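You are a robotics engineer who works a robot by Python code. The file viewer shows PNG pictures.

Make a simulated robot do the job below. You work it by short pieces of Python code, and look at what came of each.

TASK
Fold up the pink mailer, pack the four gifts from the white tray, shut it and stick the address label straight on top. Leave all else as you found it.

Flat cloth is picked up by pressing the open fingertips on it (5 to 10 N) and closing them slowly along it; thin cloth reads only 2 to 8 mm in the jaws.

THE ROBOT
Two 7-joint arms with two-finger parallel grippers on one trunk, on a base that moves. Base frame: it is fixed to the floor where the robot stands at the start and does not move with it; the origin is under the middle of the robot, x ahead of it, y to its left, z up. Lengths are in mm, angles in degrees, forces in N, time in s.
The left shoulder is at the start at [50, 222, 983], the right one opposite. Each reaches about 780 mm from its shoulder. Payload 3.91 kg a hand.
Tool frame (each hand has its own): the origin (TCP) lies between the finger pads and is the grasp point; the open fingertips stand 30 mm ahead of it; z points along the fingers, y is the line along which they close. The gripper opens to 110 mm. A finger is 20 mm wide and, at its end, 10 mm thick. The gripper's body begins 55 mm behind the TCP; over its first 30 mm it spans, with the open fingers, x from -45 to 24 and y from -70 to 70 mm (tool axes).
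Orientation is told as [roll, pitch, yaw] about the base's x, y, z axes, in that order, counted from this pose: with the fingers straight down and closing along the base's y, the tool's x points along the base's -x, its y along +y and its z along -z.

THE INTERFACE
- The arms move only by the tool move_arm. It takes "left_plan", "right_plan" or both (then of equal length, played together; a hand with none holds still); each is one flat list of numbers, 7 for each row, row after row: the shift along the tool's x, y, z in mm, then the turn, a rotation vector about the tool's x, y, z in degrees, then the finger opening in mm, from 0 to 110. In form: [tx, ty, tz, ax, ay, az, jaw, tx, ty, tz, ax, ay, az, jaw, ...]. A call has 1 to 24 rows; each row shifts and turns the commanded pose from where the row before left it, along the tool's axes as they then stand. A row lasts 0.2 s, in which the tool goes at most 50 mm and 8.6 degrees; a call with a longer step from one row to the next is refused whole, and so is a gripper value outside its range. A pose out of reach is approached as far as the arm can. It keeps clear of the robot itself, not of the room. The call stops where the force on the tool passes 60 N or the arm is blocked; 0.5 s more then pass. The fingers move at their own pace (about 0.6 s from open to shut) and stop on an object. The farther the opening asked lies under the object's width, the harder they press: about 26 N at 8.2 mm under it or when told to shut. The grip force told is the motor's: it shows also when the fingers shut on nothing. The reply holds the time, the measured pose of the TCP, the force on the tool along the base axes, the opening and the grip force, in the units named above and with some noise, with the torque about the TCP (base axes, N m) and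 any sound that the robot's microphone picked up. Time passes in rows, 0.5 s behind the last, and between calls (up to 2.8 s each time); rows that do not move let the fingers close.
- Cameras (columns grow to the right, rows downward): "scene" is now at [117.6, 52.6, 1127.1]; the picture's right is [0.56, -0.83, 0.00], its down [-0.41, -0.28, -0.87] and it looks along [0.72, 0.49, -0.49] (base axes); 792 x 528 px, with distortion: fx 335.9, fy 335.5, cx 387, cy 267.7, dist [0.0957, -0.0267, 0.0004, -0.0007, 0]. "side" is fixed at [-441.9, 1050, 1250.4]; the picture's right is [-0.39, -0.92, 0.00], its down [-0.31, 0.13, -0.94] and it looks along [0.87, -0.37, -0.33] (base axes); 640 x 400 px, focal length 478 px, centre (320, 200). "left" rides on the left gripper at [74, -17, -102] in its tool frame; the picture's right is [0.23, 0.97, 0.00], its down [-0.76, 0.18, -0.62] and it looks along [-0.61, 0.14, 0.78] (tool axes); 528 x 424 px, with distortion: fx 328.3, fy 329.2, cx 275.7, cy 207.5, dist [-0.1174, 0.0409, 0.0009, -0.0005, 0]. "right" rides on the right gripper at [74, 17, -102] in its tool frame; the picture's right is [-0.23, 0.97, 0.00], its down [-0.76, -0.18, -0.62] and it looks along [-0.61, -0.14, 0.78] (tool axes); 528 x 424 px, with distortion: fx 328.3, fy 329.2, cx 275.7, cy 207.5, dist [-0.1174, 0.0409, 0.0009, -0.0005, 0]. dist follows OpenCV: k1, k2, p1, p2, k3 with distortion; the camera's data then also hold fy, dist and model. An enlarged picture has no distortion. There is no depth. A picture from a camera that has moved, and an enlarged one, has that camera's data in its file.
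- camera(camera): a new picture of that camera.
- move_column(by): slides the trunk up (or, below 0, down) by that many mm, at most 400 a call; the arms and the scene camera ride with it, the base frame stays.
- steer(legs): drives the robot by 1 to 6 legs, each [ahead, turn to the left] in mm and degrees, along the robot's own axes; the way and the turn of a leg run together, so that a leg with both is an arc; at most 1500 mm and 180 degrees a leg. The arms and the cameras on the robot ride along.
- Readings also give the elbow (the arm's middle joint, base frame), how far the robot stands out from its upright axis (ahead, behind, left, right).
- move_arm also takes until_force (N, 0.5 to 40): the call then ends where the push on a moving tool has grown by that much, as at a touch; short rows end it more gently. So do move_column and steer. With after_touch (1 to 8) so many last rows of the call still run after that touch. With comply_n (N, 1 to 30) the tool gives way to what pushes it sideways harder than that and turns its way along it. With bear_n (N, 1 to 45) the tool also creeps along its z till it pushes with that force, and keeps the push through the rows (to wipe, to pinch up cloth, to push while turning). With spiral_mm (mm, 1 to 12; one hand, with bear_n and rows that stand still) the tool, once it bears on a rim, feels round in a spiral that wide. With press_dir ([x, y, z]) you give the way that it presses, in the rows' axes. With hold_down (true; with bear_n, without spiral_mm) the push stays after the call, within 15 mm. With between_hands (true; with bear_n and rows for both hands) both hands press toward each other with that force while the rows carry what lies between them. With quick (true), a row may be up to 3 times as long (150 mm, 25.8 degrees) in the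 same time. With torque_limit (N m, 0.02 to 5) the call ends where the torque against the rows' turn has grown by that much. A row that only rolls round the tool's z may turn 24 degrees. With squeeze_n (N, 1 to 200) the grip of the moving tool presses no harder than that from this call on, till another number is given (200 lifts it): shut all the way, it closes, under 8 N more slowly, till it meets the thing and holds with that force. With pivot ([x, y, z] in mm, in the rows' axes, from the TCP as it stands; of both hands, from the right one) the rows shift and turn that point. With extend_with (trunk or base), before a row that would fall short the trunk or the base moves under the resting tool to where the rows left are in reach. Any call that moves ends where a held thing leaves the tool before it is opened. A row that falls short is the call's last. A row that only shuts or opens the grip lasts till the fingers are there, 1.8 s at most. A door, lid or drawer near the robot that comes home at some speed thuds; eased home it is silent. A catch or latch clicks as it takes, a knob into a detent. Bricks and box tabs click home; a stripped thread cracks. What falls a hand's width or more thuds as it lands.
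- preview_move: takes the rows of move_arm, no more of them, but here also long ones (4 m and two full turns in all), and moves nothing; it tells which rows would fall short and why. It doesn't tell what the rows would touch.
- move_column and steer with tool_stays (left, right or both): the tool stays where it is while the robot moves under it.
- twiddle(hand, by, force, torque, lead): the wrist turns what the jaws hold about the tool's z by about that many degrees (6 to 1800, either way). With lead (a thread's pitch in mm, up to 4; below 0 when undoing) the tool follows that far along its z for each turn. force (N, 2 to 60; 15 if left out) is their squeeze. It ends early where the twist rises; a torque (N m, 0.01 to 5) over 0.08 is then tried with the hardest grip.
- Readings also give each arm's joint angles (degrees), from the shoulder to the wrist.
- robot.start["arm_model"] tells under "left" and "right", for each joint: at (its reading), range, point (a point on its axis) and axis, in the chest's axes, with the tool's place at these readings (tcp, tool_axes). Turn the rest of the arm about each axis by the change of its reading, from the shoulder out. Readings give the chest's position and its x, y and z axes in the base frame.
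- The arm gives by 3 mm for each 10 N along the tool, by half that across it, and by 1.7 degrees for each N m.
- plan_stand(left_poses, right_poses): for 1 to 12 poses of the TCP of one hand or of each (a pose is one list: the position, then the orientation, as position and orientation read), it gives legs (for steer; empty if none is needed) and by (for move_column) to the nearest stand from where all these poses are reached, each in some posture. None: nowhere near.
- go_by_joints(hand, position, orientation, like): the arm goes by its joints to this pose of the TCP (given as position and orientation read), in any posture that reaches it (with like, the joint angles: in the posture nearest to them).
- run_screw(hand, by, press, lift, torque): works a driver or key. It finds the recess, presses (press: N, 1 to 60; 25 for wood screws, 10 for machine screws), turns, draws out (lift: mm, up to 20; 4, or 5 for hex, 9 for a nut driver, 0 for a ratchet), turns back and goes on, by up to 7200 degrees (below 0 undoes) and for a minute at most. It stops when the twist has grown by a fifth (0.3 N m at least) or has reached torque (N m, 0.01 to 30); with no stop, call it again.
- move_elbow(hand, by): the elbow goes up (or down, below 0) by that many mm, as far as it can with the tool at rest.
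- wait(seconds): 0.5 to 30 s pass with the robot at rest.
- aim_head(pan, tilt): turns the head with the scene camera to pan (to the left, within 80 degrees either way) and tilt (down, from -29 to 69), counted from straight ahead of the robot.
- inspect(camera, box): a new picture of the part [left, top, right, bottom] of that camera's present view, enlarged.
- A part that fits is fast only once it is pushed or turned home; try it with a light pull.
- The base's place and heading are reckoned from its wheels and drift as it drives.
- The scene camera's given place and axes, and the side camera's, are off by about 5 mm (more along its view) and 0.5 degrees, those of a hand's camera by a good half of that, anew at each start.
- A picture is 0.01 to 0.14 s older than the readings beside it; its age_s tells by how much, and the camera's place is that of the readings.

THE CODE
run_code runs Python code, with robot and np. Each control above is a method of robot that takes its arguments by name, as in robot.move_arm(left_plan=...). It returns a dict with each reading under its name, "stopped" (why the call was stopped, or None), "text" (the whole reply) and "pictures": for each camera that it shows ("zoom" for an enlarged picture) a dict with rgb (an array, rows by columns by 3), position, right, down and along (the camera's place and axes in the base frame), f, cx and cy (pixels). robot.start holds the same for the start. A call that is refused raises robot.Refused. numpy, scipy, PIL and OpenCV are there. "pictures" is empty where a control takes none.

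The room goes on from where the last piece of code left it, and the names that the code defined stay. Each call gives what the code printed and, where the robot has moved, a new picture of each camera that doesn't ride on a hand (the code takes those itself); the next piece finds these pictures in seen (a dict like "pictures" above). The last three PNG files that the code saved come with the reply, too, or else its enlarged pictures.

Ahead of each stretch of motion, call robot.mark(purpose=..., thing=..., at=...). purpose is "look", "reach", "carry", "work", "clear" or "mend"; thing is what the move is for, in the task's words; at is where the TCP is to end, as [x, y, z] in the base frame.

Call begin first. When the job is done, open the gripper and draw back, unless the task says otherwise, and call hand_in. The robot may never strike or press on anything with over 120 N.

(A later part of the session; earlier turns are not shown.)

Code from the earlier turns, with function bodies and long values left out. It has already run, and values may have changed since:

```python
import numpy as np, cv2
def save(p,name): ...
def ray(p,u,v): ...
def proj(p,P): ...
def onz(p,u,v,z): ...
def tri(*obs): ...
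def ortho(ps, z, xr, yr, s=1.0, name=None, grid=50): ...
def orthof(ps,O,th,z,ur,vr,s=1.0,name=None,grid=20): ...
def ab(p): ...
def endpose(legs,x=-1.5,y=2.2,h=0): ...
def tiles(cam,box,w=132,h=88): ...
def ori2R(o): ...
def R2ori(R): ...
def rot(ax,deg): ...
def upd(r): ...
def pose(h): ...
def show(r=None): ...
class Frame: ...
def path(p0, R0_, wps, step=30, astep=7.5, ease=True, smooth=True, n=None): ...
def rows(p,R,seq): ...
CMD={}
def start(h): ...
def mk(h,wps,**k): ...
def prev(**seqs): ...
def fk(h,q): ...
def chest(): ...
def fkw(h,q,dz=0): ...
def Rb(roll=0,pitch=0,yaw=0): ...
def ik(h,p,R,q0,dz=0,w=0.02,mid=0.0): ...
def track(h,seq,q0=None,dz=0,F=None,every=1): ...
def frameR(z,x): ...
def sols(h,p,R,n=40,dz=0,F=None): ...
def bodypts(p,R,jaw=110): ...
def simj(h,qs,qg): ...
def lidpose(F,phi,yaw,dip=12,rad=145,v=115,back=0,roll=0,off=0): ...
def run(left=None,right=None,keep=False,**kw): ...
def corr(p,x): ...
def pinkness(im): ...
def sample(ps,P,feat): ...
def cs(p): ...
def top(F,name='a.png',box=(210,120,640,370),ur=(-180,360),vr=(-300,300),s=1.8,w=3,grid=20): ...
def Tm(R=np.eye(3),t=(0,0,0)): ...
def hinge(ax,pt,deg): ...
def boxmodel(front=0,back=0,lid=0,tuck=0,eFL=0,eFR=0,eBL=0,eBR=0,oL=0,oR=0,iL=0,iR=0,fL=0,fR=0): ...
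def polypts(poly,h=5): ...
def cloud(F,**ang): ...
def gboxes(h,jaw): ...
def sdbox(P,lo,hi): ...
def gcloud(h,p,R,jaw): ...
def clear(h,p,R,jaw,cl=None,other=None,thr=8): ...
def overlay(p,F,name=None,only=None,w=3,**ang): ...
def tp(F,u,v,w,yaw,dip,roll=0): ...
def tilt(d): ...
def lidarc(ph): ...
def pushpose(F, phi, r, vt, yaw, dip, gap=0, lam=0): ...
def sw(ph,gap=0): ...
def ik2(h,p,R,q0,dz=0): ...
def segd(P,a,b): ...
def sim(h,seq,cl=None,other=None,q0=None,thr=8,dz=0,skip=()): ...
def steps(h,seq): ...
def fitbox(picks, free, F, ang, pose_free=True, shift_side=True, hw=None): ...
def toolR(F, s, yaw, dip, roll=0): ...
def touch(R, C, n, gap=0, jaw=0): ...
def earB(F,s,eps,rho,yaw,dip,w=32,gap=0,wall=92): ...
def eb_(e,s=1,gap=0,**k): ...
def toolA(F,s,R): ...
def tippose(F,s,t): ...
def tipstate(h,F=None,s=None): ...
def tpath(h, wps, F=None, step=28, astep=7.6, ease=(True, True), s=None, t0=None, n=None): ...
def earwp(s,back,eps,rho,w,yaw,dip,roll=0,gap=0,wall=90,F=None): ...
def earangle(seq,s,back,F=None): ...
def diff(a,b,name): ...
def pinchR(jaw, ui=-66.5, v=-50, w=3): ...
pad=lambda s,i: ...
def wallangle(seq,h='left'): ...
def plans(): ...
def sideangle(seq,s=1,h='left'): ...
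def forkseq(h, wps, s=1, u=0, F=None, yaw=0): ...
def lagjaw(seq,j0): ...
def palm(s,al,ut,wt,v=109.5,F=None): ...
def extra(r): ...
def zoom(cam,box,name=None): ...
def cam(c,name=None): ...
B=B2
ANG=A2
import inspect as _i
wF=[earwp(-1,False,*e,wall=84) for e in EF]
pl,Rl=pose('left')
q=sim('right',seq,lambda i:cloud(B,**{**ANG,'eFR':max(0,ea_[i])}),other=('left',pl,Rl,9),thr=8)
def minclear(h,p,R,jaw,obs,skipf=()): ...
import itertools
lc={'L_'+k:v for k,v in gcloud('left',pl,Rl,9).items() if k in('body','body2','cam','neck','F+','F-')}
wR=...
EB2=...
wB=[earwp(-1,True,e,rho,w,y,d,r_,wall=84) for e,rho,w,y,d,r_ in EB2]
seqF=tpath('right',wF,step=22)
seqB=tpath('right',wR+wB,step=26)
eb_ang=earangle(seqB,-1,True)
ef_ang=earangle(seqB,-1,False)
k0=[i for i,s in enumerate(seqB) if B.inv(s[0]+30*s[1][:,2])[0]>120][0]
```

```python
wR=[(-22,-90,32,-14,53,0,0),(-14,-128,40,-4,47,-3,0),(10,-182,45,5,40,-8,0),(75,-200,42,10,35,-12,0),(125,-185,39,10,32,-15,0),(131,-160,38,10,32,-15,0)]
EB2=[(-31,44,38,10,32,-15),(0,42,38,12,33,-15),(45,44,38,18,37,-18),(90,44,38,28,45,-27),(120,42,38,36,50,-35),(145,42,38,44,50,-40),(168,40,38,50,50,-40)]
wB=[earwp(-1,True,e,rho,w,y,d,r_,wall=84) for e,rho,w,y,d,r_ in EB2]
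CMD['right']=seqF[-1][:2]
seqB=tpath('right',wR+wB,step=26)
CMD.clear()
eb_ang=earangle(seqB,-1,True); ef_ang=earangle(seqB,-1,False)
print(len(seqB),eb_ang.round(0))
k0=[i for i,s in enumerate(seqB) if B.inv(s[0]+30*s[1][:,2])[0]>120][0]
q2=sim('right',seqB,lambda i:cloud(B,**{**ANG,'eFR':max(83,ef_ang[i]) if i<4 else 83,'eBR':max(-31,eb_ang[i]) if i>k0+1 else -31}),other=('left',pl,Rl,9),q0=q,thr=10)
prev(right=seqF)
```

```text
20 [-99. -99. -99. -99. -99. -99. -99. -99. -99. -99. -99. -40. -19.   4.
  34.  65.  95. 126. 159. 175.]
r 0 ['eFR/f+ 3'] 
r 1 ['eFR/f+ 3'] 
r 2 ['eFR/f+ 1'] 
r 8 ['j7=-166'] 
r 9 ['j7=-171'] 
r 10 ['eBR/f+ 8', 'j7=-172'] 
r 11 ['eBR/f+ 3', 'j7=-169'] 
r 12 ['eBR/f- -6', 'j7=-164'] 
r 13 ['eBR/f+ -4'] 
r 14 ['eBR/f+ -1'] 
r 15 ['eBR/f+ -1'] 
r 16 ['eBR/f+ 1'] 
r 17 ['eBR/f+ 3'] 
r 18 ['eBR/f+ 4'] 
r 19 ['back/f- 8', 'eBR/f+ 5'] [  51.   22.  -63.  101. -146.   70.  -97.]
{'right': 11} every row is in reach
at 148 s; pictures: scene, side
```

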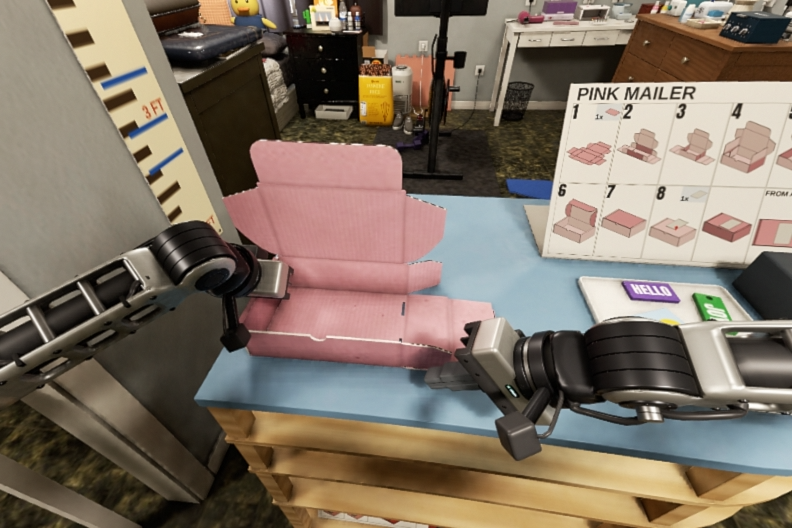

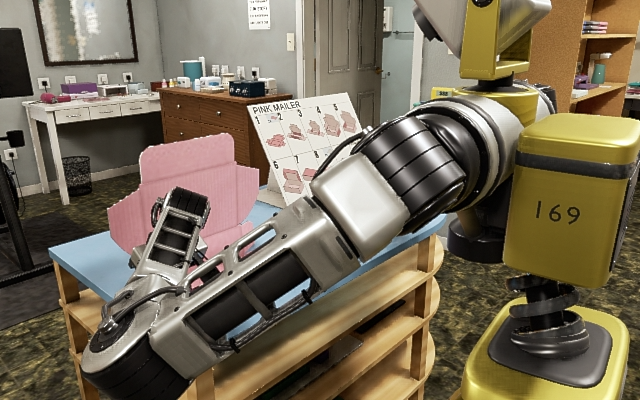

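```python
robot.mark(purpose='work',thing='front right ear of the pink mailer',at=[float(x) for x in seqF[-1][0]])
r=run(right=seqF,squeeze_n=200)
print(tipstate('right'))
Z=cs(zoom('scene',(240,200,540,400))); overlay(Z,B,'a.png',**{**ANG,'eFR':171})
cam('right','r.png')
```

```text
stopped: None
  > right joints allow a turn about the tool's z of: [360.0, -30.0]
left B [ 26.6 109.4  41.5] oriB [ -0.4 -34.    0.4] F [-0.8  1.7  2.7] M [0.01, -0.05, -0.13] jaw 9.2 14.3 q [42.9, 44.2, -51.9, 108.7, 36.4, -76.1, 45.4]
right B [-48.5 -89.2  52.8] oriB [34.1 -0.3 22.8] F [ 0.7 -0.6 -1.2] M [-0.02, -0.01, 0.04] jaw 0.0 20.6 q [86.0, 27.5, -103.9, 93.8, -67.3, 50.3, -142.6]
t 150.8 chest [-6.2, 590.8, 1113.5]
[-54.9 -73.6  28.  -22.4  55.9  -0.5]
at 151 s; pictures: scene, side, a.png, r.png
```

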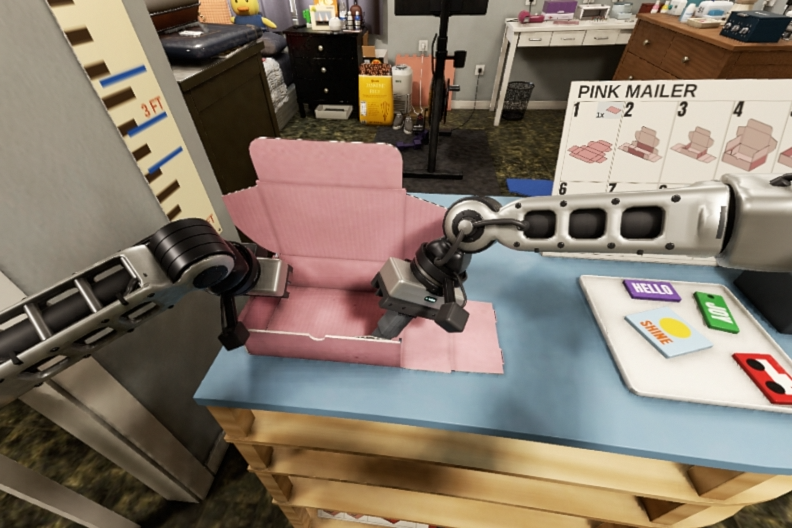

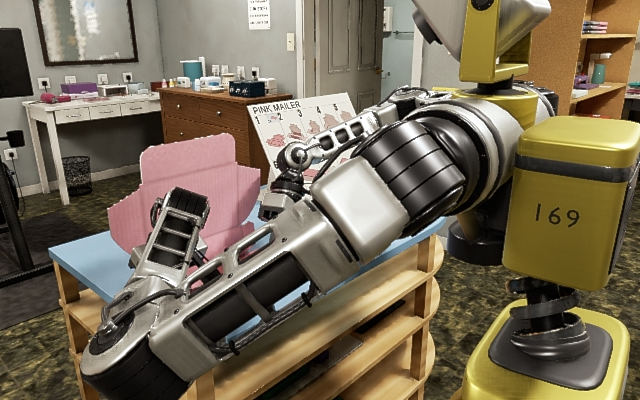

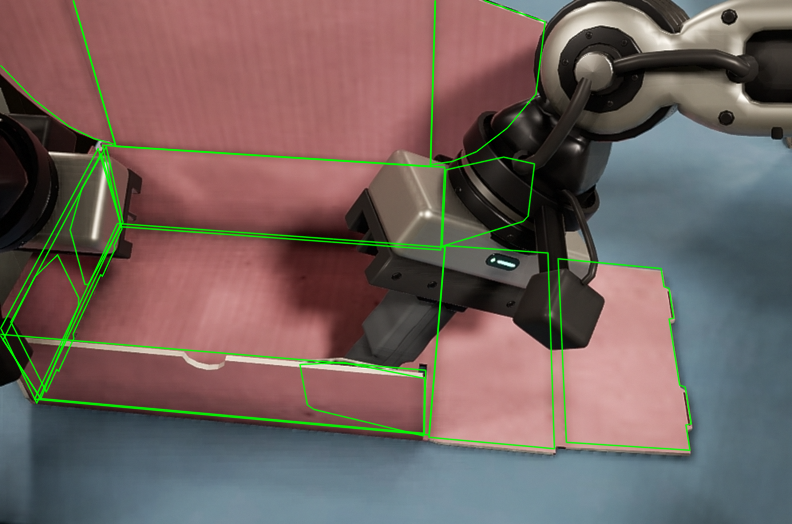

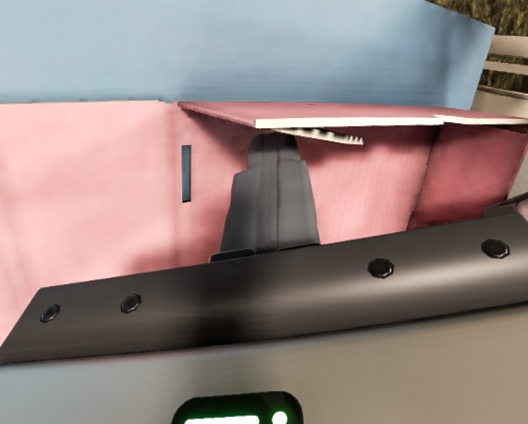

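```python
seqB=tpath('right',wR+wB,step=26)
eb_ang=earangle(seqB,-1,True); ef_ang=earangle(seqB,-1,False)
q2=sim('right',seqB,lambda i:cloud(B,**{**ANG,'eFR':max(83,ef_ang[i]) if i<4 else 83,'eBR':max(-31,eb_ang[i]) if i>k0+1 else -31}),other=('left',pl,Rl,9),thr=10,skip=('eBR/f','eFR/f'))
prev(right=seqB)
for i,s in enumerate(seqB): print(i,B.inv(s[0]+30*s[1][:,2]).round(0),toolA(B,-1,s[1]).round(0) if hasattr(toolA(B,-1,s[1]),'round') else np.round(toolA(B,-1,s[1])))
```

```text
r 8 ['j7=-167'] 
r 9 ['j7=-171'] 
r 10 ['j7=-172'] 
r 11 ['j7=-169'] 
r 19 ['back/f- 8'] [  53.   23.  -65.  102. -144.   70.  -95.]
{'right': 20} every row is in reach
0 [-42. -77.  29.] [-20.  55.  -0.]
1 [-22. -90.  32.] [-14.  53.  -0.]
2 [ -17. -113.   37.] [-7. 49. -2.]
3 [ -12. -137.   41.] [-2. 46. -4.]
4 [  -4. -160.   44.] [ 1. 43. -6.]
5 [  10. -182.   45.] [ 5. 40. -8.]
6 [  33. -193.   44.] [  8.  38. -10.]
7 [  59. -199.   43.] [ 10.  36. -11.]
8 [  85. -199.   42.] [ 10.  34. -13.]
9 [ 110. -194.   40.] [ 10.  33. -14.]
10 [ 128. -178.   39.] [ 10.  32. -15.]
11 [ 128. -154.   38.] [ 10.  32. -15.]
12 [ 105. -143.   38.] [ 10.  32. -15.]
13 [  84. -155.   38.] [ 12.  33. -15.]
14 [  60. -151.   38.] [ 16.  36. -17.]
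15 [  44. -137.   38.] [ 23.  41. -22.]
16 [  35. -116.   38.] [ 29.  46. -28.]
17 [ 31. -95.  38.] [ 37.  50. -36.]
18 [ 46. -79.  38.] [ 46.  50. -40.]
19 [ 56. -75.  38.] [ 50.  50. -40.]
at 151 s; pictures: scene, side
```

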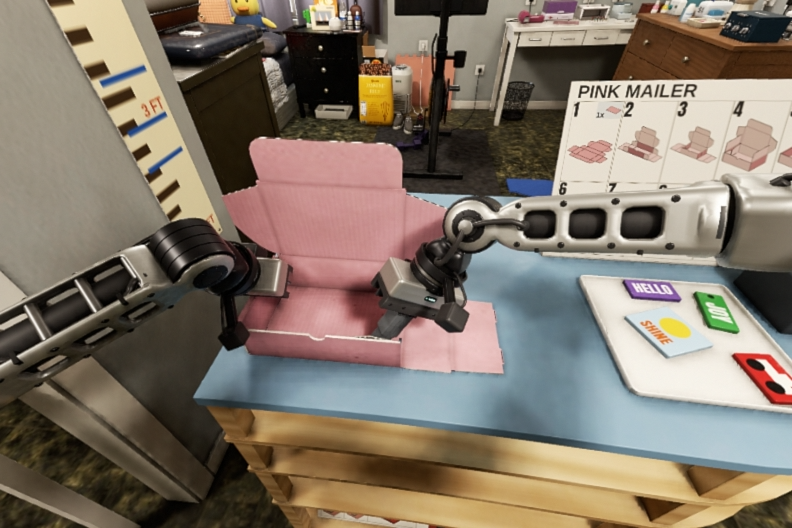

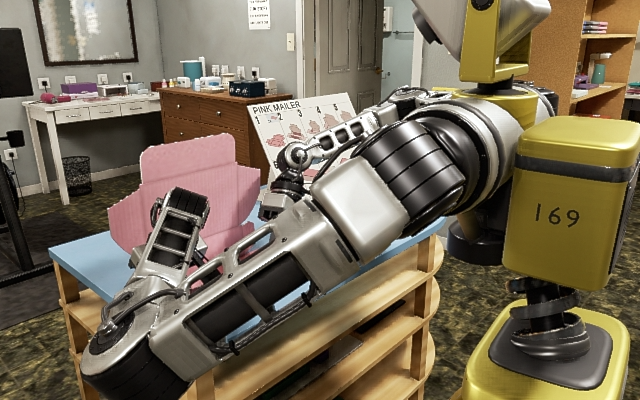

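```python
robot.mark(purpose='reach',thing='back right ear of the pink mailer',at=[float(x) for x in seqB[11][0]])
r=run(right=seqB[:12],keep=True)
print(tipstate('right'))
Z=cs(zoom('scene',(240,200,540,400))); overlay(Z,B,'a.png',**{**ANG,'eFR':83})
Rr=cam('right'); overlay(Rr,B,'r.png',**{**ANG,'eFR':83})
```

```text
stopped: None
  > right joints allow a turn about the tool's z of: [360.0, 0.0]
left B [ 26.7 109.4  41.5] oriB [ -0.4 -33.9   0.7] F [-0.5 -0.1  1. ] M [0.1, -0.04, -0.02] jaw 9.2 14.9 q [42.8, 44.1, -52.0, 108.6, 36.1, -76.1, 45.7]
right B [ 125.1 -180.1   53.9] oriB [ 57.  -12.2  -1.7] F [-0.9 -0.3 -0.5] M [-0.01, -0.01, 0.01] jaw 0.0 20.4 q [55.0, 32.0, -57.2, 66.2, -70.7, 55.0, -170.5]
t 153.6 chest [-7.3, 590.3, 1113.8]
[ 127.7 -153.7   38.    10.    32.   -15. ]
at 154 s; pictures: scene, side, a.png, r.png
```

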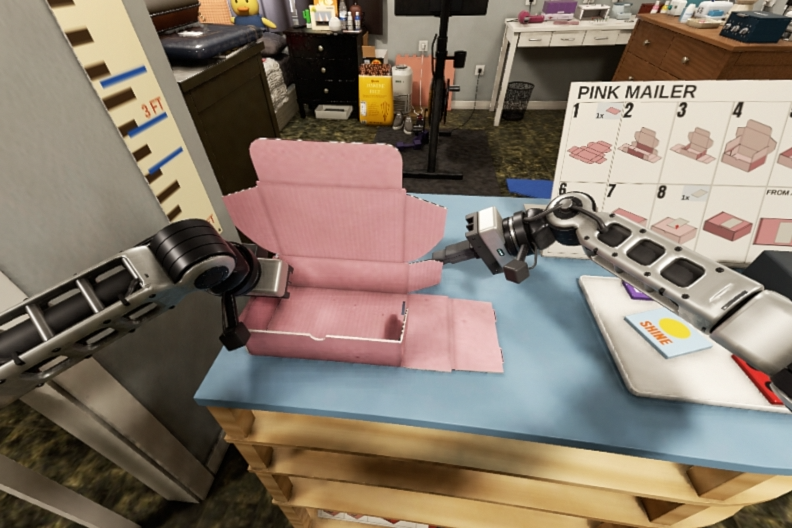

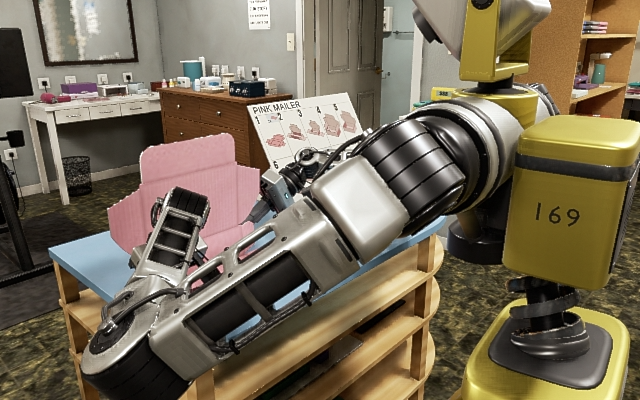

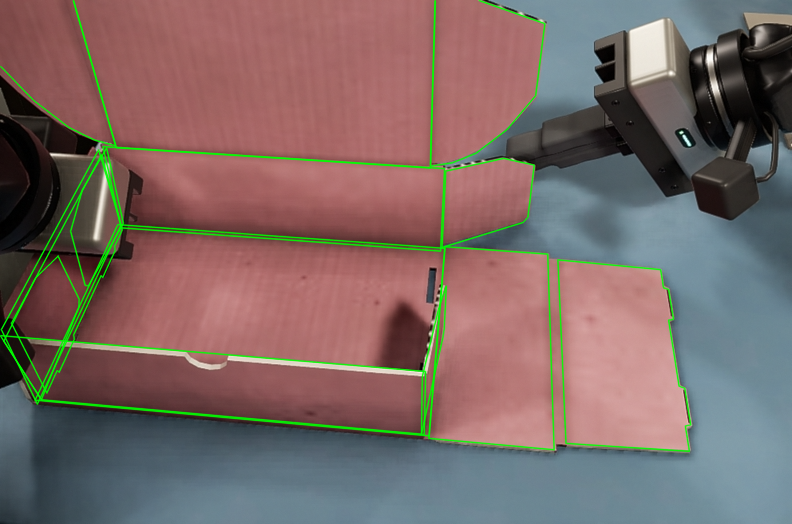

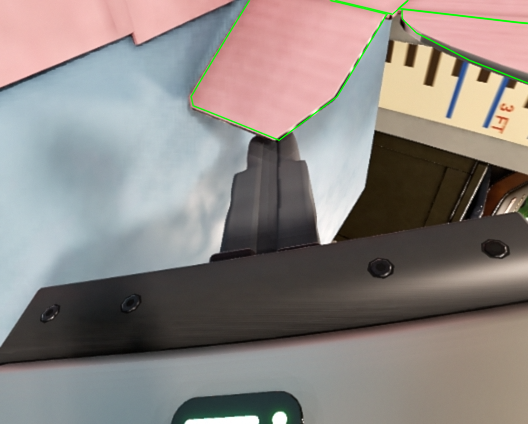

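```python
robot.mark(purpose='work',thing='back right ear of the pink mailer',at=[float(x) for x in seqB[-1][0]])
r=run(right=seqB[12:])
print(tipstate('right'))
ANG['eFR']=85
Z=cs(zoom('scene',(240,200,540,400))); overlay(Z,B,'a.png',**{**ANG,'eBR':168})
Rr=cam('right'); overlay(Rr,B,'r.png',**{**ANG,'eBR':168})
```

```text
stopped: None
  > right joints allow a turn about the tool's z of: [290.0, -150.0]
left B [ 27.  109.6  41.5] oriB [ -0.4 -33.9   1. ] F [1.  0.4 0.6] M [0.03, -0.08, 0.16] jaw 9.2 14.0 q [42.8, 44.0, -52.0, 108.6, 36.0, -76.3, 45.9]
right B [ 42.3 -86.4  58.7] oriB [ 32.3 -24.1 -17.1] F [-1.4  0.4 -0.3] M [-0.02, 0.0, -0.01] jaw 0.0 20.1 q [61.1, 25.3, -75.2, 100.8, -140.0, 64.9, -88.7]
t 155.6 chest [-7.2, 590.5, 1113.8]
[ 56.9 -74.1  35.6  50.   50.5 -39.9]
at 156 s; pictures: scene, side, a.png, r.png
```

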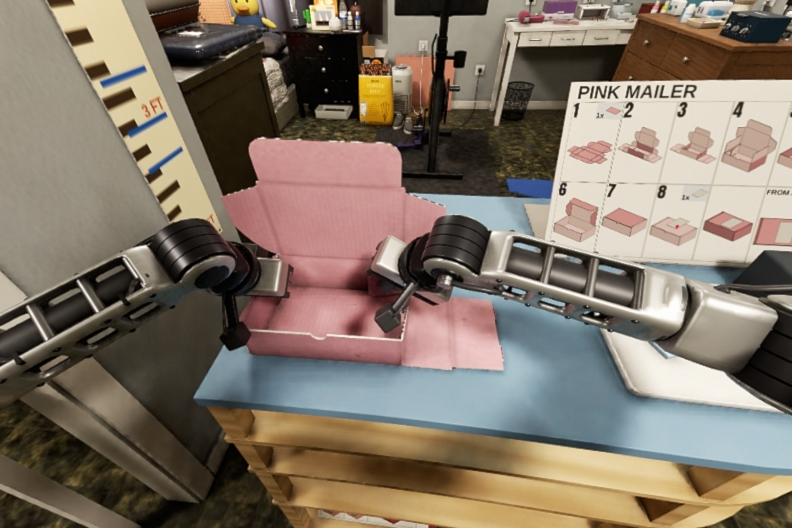

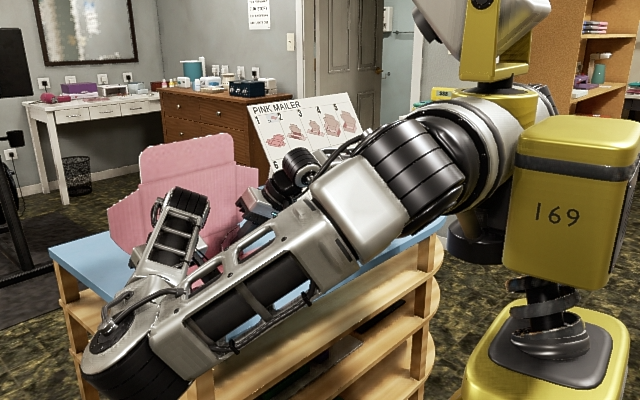

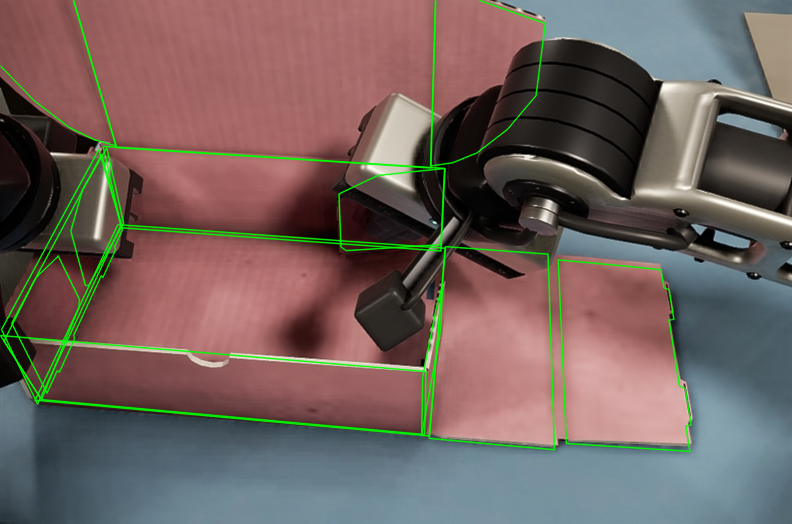

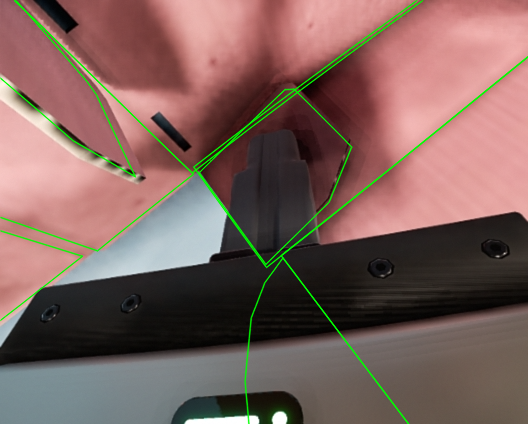

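```python
ANG['eBR']=83
wA=[(40,-84,39,43,50,-39,0),(31,-104,41,33,48,-32,0),(30,-140,44,20,45,-20,0),(18,-215,42,6,42,-6,0),(4,-266,28,0,42,0,0),(0,-272,12,0,42,0,0)]
seqA=tpath('right',wA,step=28)
ebA=earangle(seqA,-1,True); print(len(seqA),ebA.round(0))
qA=sim('right',seqA,lambda i:cloud(B,**{**ANG,'eBR':max(83,ebA[i])}),other=('left',pl,Rl,9),thr=8,skip=('eBR/f',))
pl,Rl=pose('left')
def tilt(th,p=pl,R=Rl):
    c=B([0,113.5,0]); Q=B.R@rot('x',-th)@B.R.T; return c+Q@(p-c),Q@R,0
print(B.inv(tilt(6)[0]),R2ori(B.R.T@tilt(6)[1]))
seqL=[tilt(0)]*(len(seqA)-3)+[tilt(1.5),tilt(4.5),tilt(6)]
sim('left',seqL[-1:],None)
prev(left=seqL,right=seqA)
for i,s in enumerate(seqA): print(i,B.inv(s[0]+30*s[1][:,2]).round(0))
```

```text
10 [158. 127.  91.  65.  35. -99. -99. -99. -99. -99.]
r 9 ['table/f- 5'] [  42.   59.  -55.   95.  -70.   60. -158.]
[ 27.  113.9  41.7] [ -7.6 -33.6   5. ]
l 0 [] [ 41.  46. -49. 108.  41. -71.  45.]
{'left': 10, 'right': 10} every row is in reach
0 [ 46. -79.  38.]
1 [ 33. -96.  40.]
2 [  30. -119.   43.]
3 [  30. -144.   44.]
4 [  27. -170.   44.]
5 [  22. -195.   43.]
6 [  17. -221.   42.]
7 [  10. -247.   37.]
8 [   3. -268.   24.]
9 [  -0. -272.   12.]
at 156 s; pictures: scene, side
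```

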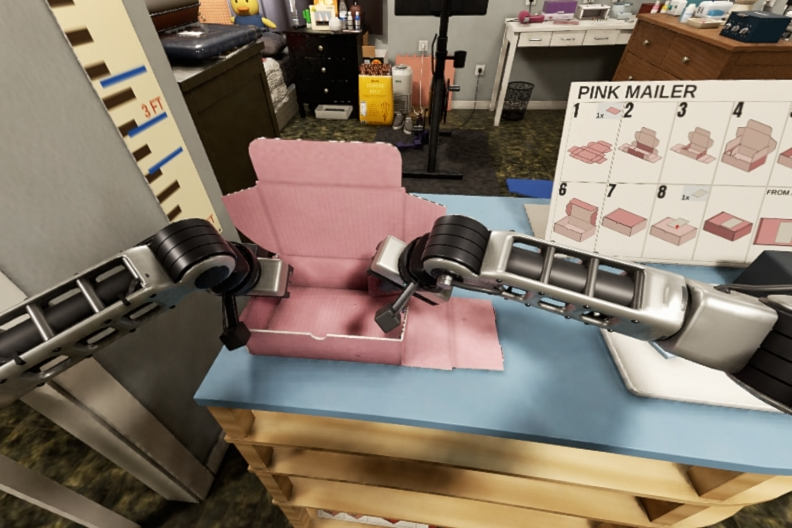

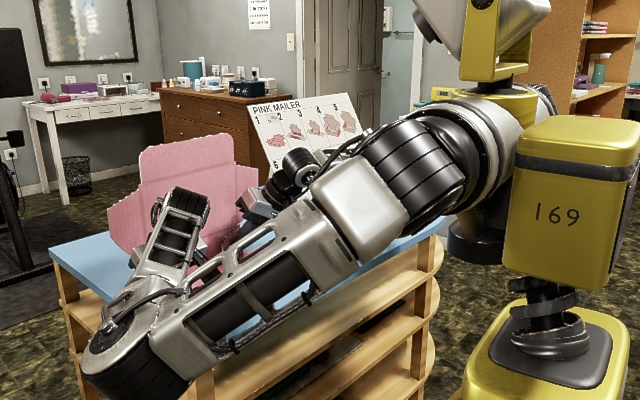

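```python
seqL=[tilt(0)]*(len(seqA)-2)+[tilt(1.5),tilt(4.5),tilt(6)]
robot.mark(purpose='reach',thing='right side panel of the pink mailer',at=[float(x) for x in seqA[-1][0]])
r=run(left=seqL,right=seqA,squeeze_n=200,keep=True)
print(tipstate('right'))
Z=cs(zoom('scene',(240,200,540,400))); overlay(Z,B,'a.png',**ANG)
Rr=cam('right'); overlay(Rr,B,'r.png',**ANG)
```

```text
stopped: None
  > left joints allow a turn about the tool's z of: [270.0, -180.0]
  > right joints allow a turn about the tool's z of: [360.0, -10.0]
left B [ 26.4 111.4  42.4] oriB [ -7.3 -33.6   4.6] F [ 0.2 -0.3 -0.7] M [0.07, 0.12, -0.02] jaw 9.4 26.0 q [40.8, 46.2, -49.1, 108.3, 41.1, -71.4, 45.1]
right B [   0.5 -294.    34.3] oriB [48.5  0.1 -0. ] F [-0.5 -1.   0.1] M [0.0, -0.02, 0.0] jaw 0.0 20.5 q [47.4, 60.3, -62.3, 94.7, -65.3, 57.1, -160.2]
t 158.2 chest [-7.1, 590.4, 1113.8]
[  -0. -272.   12.   -0.   42.    0.]
at 158 s; pictures: scene, side, a.png, r.png
```

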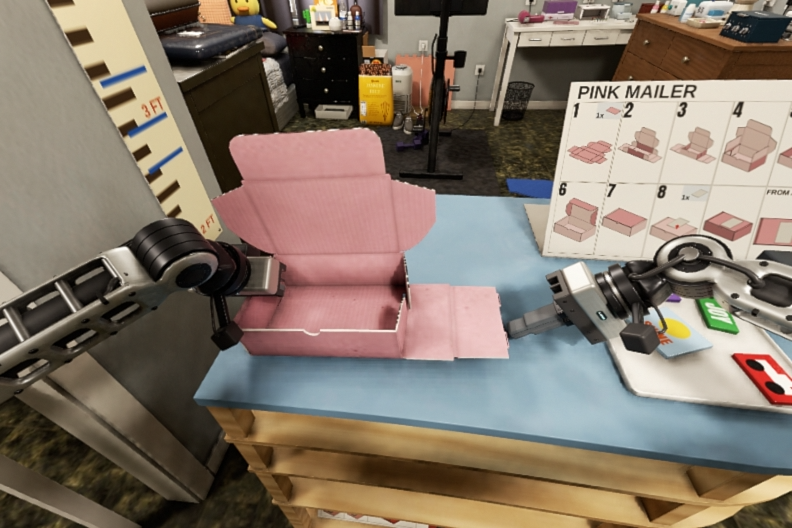

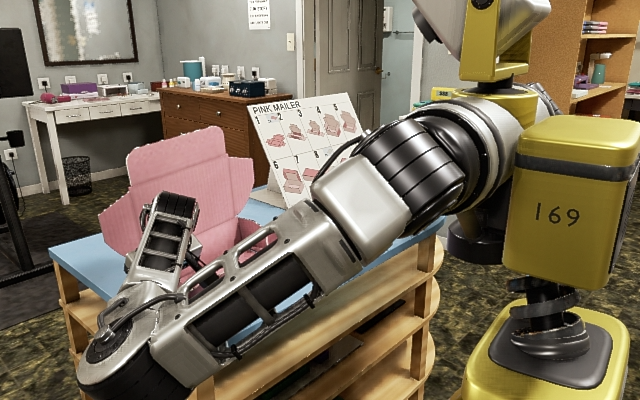

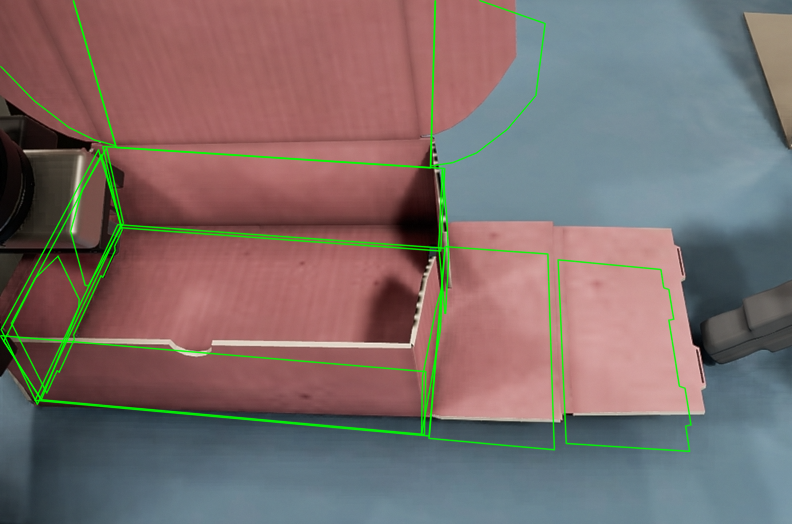

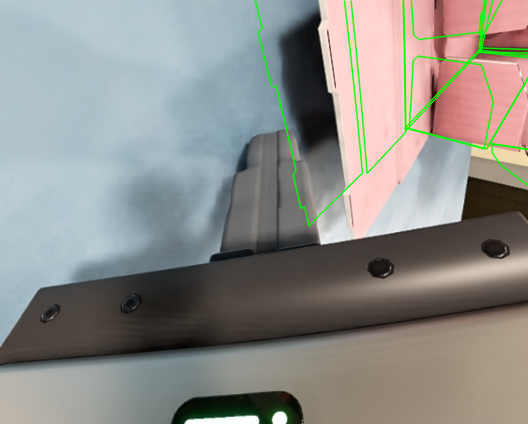

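```python
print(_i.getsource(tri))
try:
    print(B.inv(tri([(Z,(671,229)),(Rr,(353,238))])))
except Exception as e: print(e)
for px in[(671,229),(705,411)]:
    print([B.inv(onz(Z,px,800.5+w)).round(1) for w in(30,35,40)])
```

```text
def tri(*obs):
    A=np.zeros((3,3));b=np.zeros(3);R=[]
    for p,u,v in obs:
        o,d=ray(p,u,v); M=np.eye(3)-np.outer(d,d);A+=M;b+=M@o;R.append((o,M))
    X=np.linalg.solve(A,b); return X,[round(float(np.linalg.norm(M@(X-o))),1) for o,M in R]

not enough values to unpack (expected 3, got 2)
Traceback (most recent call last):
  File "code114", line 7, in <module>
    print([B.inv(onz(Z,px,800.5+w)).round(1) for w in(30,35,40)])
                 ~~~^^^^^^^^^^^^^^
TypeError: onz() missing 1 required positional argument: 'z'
at 158 s; pictures: none, as the robot has not moved
```

```python
X,e=tri((Z,671,229),(Rr,353,238)); print(B.inv(X),e)
for px in[(671,229),(705,411)]:
    print([B.inv(onz(Z,*px,800.5+w)).round(1) for w in(30,35,40)])
def panelwp(phi,dip,x=None,rad=None,u=0,yaw=0,Lp=139.5):
    # tip centre for the closed fingers lifting the right side panel; edge contact (x from the tip) or tip contact (rad)
    f,d=np.radians(phi),np.radians(dip); e=np.array([np.cos(f),np.sin(f)]); n=np.array([np.sin(f),-np.cos(f)]); H=np.array([112,1.5])
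    back=np.array([np.cos(d),np.sin(d)]); up=np.array([-np.sin(d),np.cos(d)])
    if x is not None: T=H+Lp*e+1.5*n-x*back-10*up
    else: T=H+rad*e+1.5*n-10*up
    return (u,-T[0],T[1],yaw,dip,0,0)
for a in[(14,42,22,None),(22,36,22,None),(30,30,22,None),(42,26,None,118),(55,25,None,116),(70,28,None,115),(82,33,None,116),(90,38,None,122)]:
    print(a,np.round(panelwp(*a),1))
```

```text
[  65.  -250.5   36.5] [2.7, 2.7]
[array([  75.4, -254. ,   30. ]), array([  70.3, -252.4,   35. ]), array([  65.2, -250.7,   40. ])]
[array([ -58.1, -254.8,   30. ]), array([ -61.5, -253.2,   35. ]), array([ -65. , -251.5,   40. ])]
(14, 42, 22, None) [   0.  -238.1   11.6    0.    42.     0.     0. ]
(22, 36, 22, None) [   0.  -230.    31.3    0.    36.     0.     0. ]
(30, 30, 22, None) [   0.  -219.5   50.3    0.    30.     0.     0. ]
(42, 26, None, 118) [   0.  -205.1   70.4    0.    26.     0.     0. ]
(55, 25, None, 116) [   0.  -184.    86.6    0.    25.     0.     0. ]
(70, 28, None, 115) [   0.  -157.4  100.2    0.    28.     0.     0. ]
(82, 33, None, 116) [   0.  -135.1  107.8    0.    33.     0.     0. ]
(90, 38, None, 122) [   0.  -119.7  115.6    0.    38.     0.     0. ]
at 158 s; pictures: none, as the robot has not moved
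```

```python
w1=[(0,-256,12,0,42,0,0),(0,-240,13,0,42,0,0),(0,-235,20,0,40,0,0),panelwp(22,36,x=21),panelwp(30,30,x=21),panelwp(42,26,rad=119),panelwp(50,25,rad=117)]
s1=[(*tippose(B,-1,w),0) for w in w1]
sL=[tilt(6),tilt(6),tilt(4.5),tilt(2.5),tilt(0.7),tilt(0),tilt(0)]
print(steps('right',s1),steps('left',sL),sideangle(s1,-1,'right').round(0))
sim('right',s1,cloud(B,**ANG),thr=3,skip=('oR','iR'))
prev(left=sL,right=s1)
```

```text
(np.float64(22.849746541263865), np.float64(6.0)) (np.float64(1.455242247874903), np.float64(2.0004462002263397)) [ 8. 13. 18. 21. 30. 42. 50.]
r 6 [] [  37.   50.  -43.   98.  -65.   58. -156.]
{'left': 7, 'right': 7} every row is in reach
at 158 s; pictures: scene, side
```

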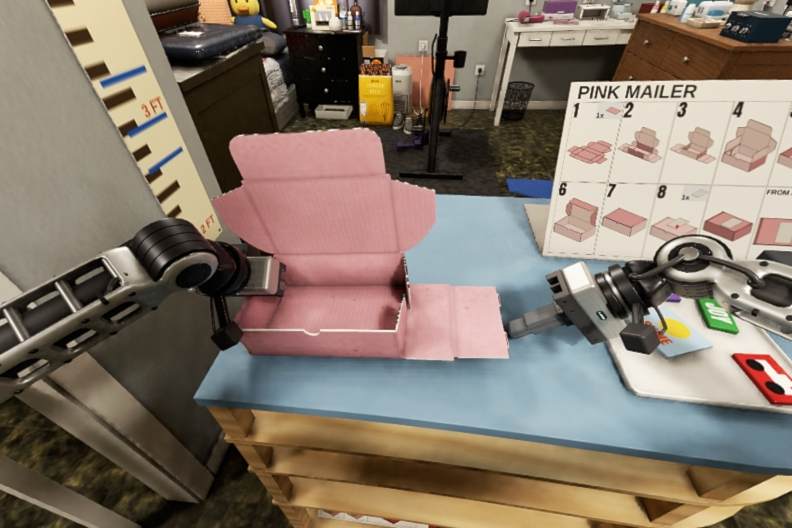

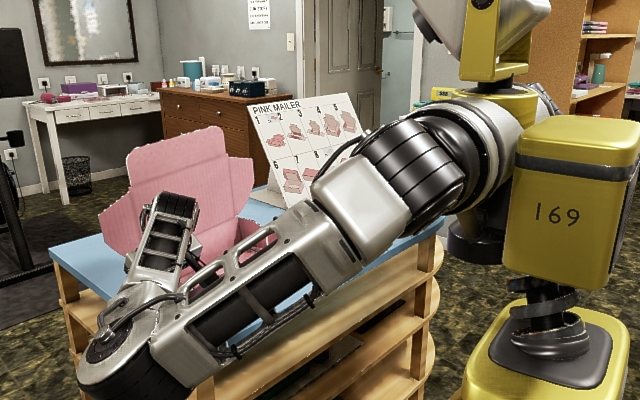

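```python
robot.mark(purpose='work',thing='right side panel of the pink mailer',at=[float(x) for x in s1[-1][0]])
r=run(left=sL,right=s1,keep=True)
print(tipstate('right'))
Z=cs(zoom('scene',(240,200,540,400))); overlay(Z,B,'a.png',**{**ANG,'oR':50})
Rr=cam('right'); overlay(Rr,B,'r.png',**{**ANG,'oR':50})
```

```text
stopped: None
  > left joints allow a turn about the tool's z of: [270.0, -180.0]
  > right joints allow a turn about the tool's z of: [360.0, -10.0]
left B [ 25.1 109.4  42.5] oriB [ -0.7 -33.8   0.8] F [0.6 0.9 1.1] M [-0.06, -0.03, 0.04] jaw 9.4 25.8 q [42.5, 44.2, -51.6, 108.7, 36.3, -76.0, 45.6]
right B [  -0.7 -221.9   95.5] oriB [65.1 -0.2  0.1] F [-0.1 -1.7 -0.9] M [0.0, -0.01, 0.0] jaw 0.0 20.6 q [45.1, 54.4, -55.8, 98.1, -56.2, 51.8, -160.4]
t 160.1 chest [-7.1, 590.3, 1113.8]
[   0.  -192.6   81.1    0.    25.     0. ]
at 160 s; pictures: scene, side, a.png, r.png
```

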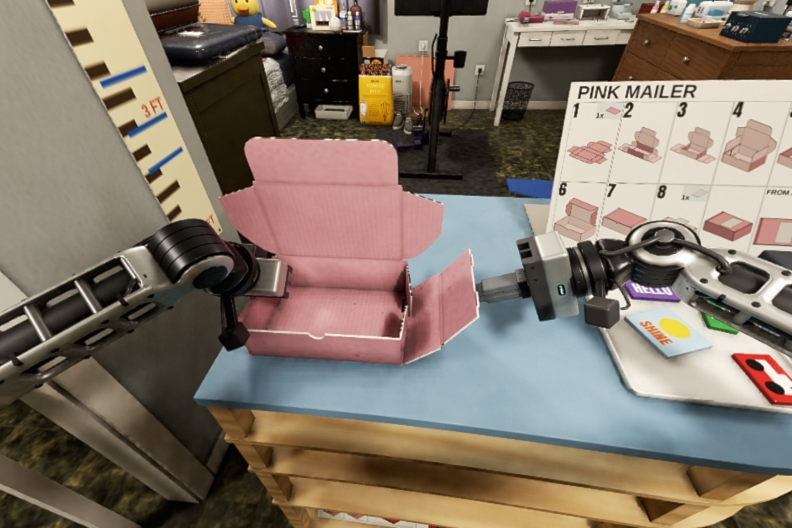

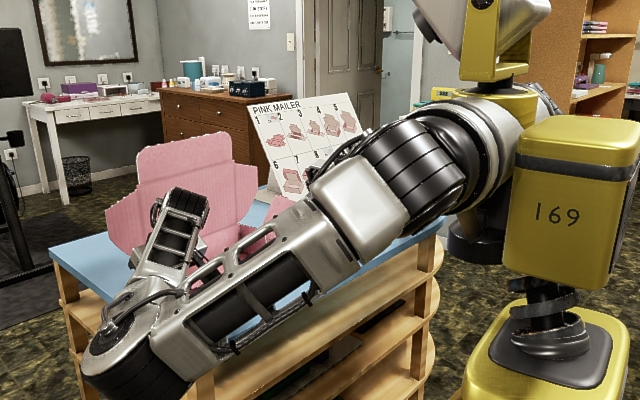

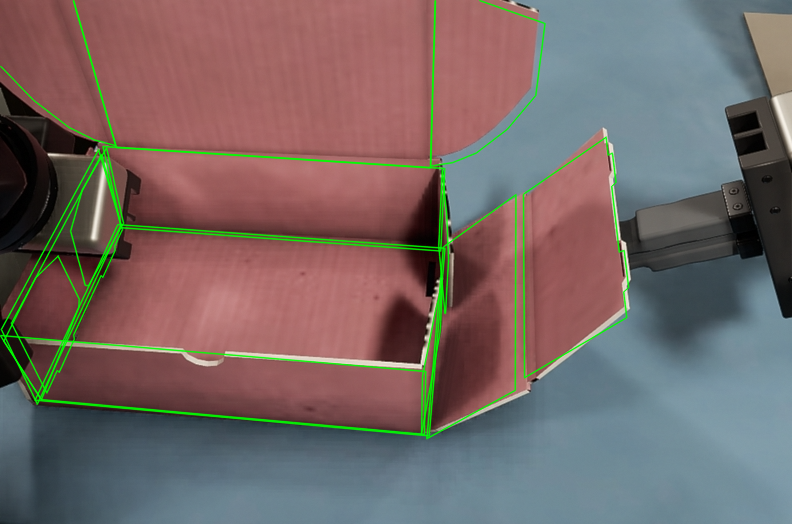

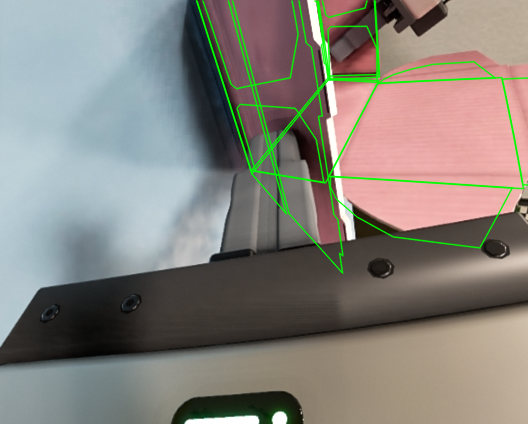

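```python
w2=[panelwp(58,25,rad=116),panelwp(68,28,rad=115),panelwp(78,32,rad=116),panelwp(86,36,rad=119),panelwp(90,38,rad=122)]
s2=[(*tippose(B,-1,w),0) for w in w2]
print(steps('right',s2),sideangle(s2,-1,'right').round(0))
sim('right',s2,cloud(B,**ANG),other=('left',pl,Rl,9),thr=6,skip=('oR','iR'))
robot.mark(purpose='work',thing='right side panel of the pink mailer',at=[float(x) for x in s2[-1][0]])
r=run(right=s2,keep=True)
print(tipstate('right'))
Z=cs(zoom('scene',(240,200,540,400))); overlay(Z,B,'a.png',**{**ANG,'oR':90,'eFR':90,'eBR':90})
Rr=cam('right'); overlay(Rr,B,'r.png',**{**ANG,'oR':90,'eFR':90,'eBR':90})
```

```text
(np.float64(21.428260148691493), np.float64(4.0)) [58. 68. 78. 86. 90.]
r 4 [] [  62.   44.  -65.  102.  -79.   55. -129.]
stopped: None
  > right joints allow a turn about the tool's z of: [360.0, -40.0]
left B [ 24.9 109.2  42.5] oriB [ -0.8 -33.9   0.8] F [0.8 0.5 2.1] M [-0.09, -0.05, -0.05] jaw 9.4 25.9 q [42.5, 44.3, -51.5, 108.7, 36.4, -75.9, 45.5]
right B [   0.  -145.7  135.4] oriB [51.9 -0.1 -0. ] F [-0.2 -0.5 -0.8] M [0.0, -0.04, 0.02] jaw 0.0 20.7 q [64.7, 44.9, -68.4, 102.5, -76.6, 53.1, -129.3]
t 161.4 chest [-7.2, 590.4, 1113.8]
[   0.  -119.7  115.6   -0.    38.     0. ]
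at 161 s; pictures: scene, side, a.png, r.png
```

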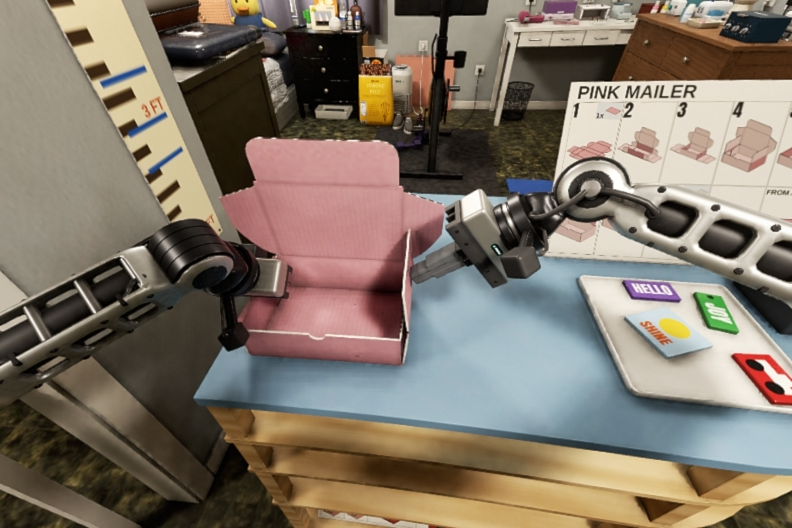

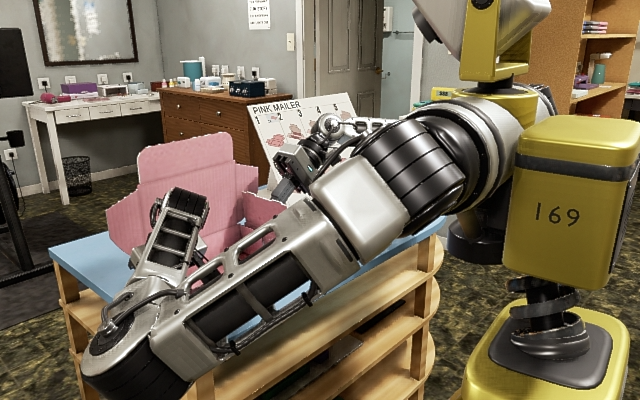

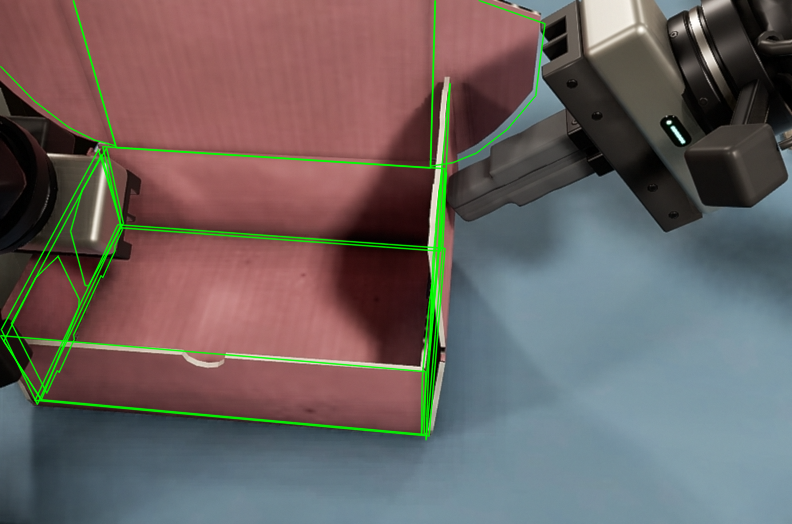

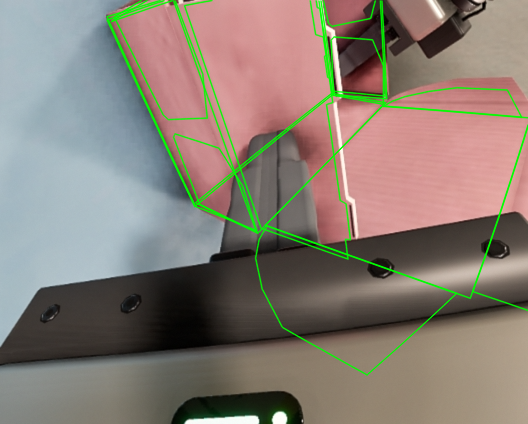

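```python
RO=[(112,113,41,6),(103,108,45,20),(94,103,49,34),(85,99,55,43),(78,93,61,48),(76,85,65,48),(75,76,69,45),(76,67,73,42),(76,57,77,42)]
RO2=[(77,47,81,39),(79.5,37,85,36),(82,27,89,33),(82,19,90,33),(88,18,90,27),(94,18,90,21),(100,18,90,15),(104,18,90,10.5)]
sf=forkseq('right',RO+RO2,-1)
jl=[0]+[s[2] for s in sf[:-1]]
sfl=[(p,R,j) for (p,R,_),j in zip(sf,jl)]
print(steps('right',sf))
cl=cloud(B,**{**ANG,'oR':90,'eFR':90,'eBR':90})
sim('right',sf,cl,other=('left',pl,Rl,9),thr=6,skip=('oR','iR','eFR','eBR'))
prev(right=sfl)
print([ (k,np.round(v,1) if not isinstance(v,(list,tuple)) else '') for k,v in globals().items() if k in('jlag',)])
for i,s in enumerate(sf): print(i,B.inv(s[0]+30*s[1][:,2]).round(0),s[2])
```

```text
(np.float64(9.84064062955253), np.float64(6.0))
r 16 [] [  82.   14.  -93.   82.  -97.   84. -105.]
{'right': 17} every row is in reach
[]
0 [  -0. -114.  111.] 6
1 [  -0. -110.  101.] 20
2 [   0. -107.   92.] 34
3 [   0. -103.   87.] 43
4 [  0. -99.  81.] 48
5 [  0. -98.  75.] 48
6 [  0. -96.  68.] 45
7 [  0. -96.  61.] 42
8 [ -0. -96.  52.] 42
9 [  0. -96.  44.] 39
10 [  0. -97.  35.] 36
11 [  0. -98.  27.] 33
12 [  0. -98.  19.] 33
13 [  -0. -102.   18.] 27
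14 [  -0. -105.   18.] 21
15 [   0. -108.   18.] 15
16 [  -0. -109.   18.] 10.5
at 161 s; pictures: scene, side
```

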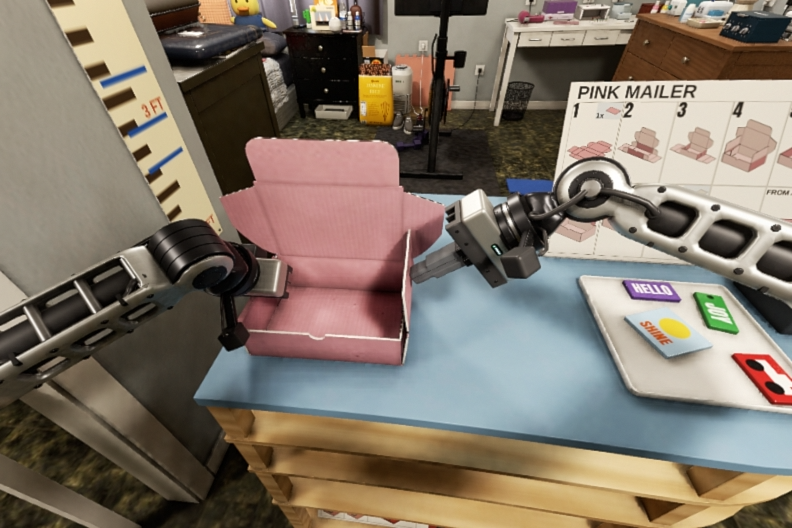

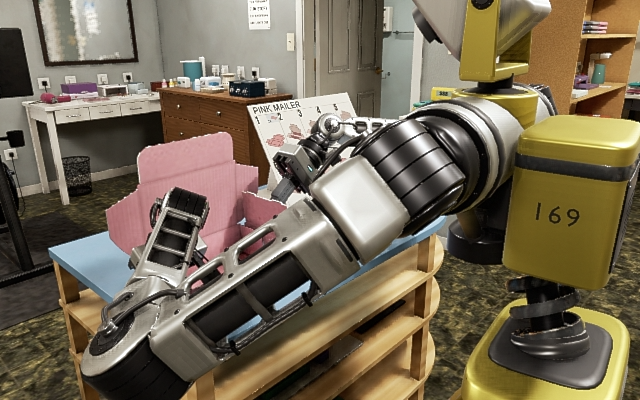

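```python
robot.mark(purpose='work',thing='right inner wall of the pink mailer',at=[float(x) for x in sf[8][0]])
r=run(right=sfl[:9],keep=True)
Z=cs(zoom('scene',(240,200,540,400))); overlay(Z,B,'a.png',**{**ANG,'oR':90,'eFR':90,'eBR':90,'iR':110})
Rr=cam('right','r.png')
```

```text
stopped: None
  > right joints allow a turn about the tool's z of: [280.0, -60.0]
left B [ 25.5 109.2  41.8] oriB [ -0.3 -33.9   0.6] F [-0.6  1.8  3.5] M [0.01, 0.03, -0.11] jaw 9.4 26.0 q [42.6, 44.0, -51.8, 108.7, 36.0, -76.3, 45.5]
right B [  -0.5 -104.7   82.2] oriB [13.1 -0.2 -0.3] F [-0.1 -0.   3.1] M [0.09, 0.08, 0.01] jaw 42.5 0.4 q [80.7, 21.6, -86.2, 89.7, -95.2, 77.7, -106.3]
t 163.8 chest [-7.5, 590.2, 1113.9]
at 164 s; pictures: scene, side, a.png, r.png
```

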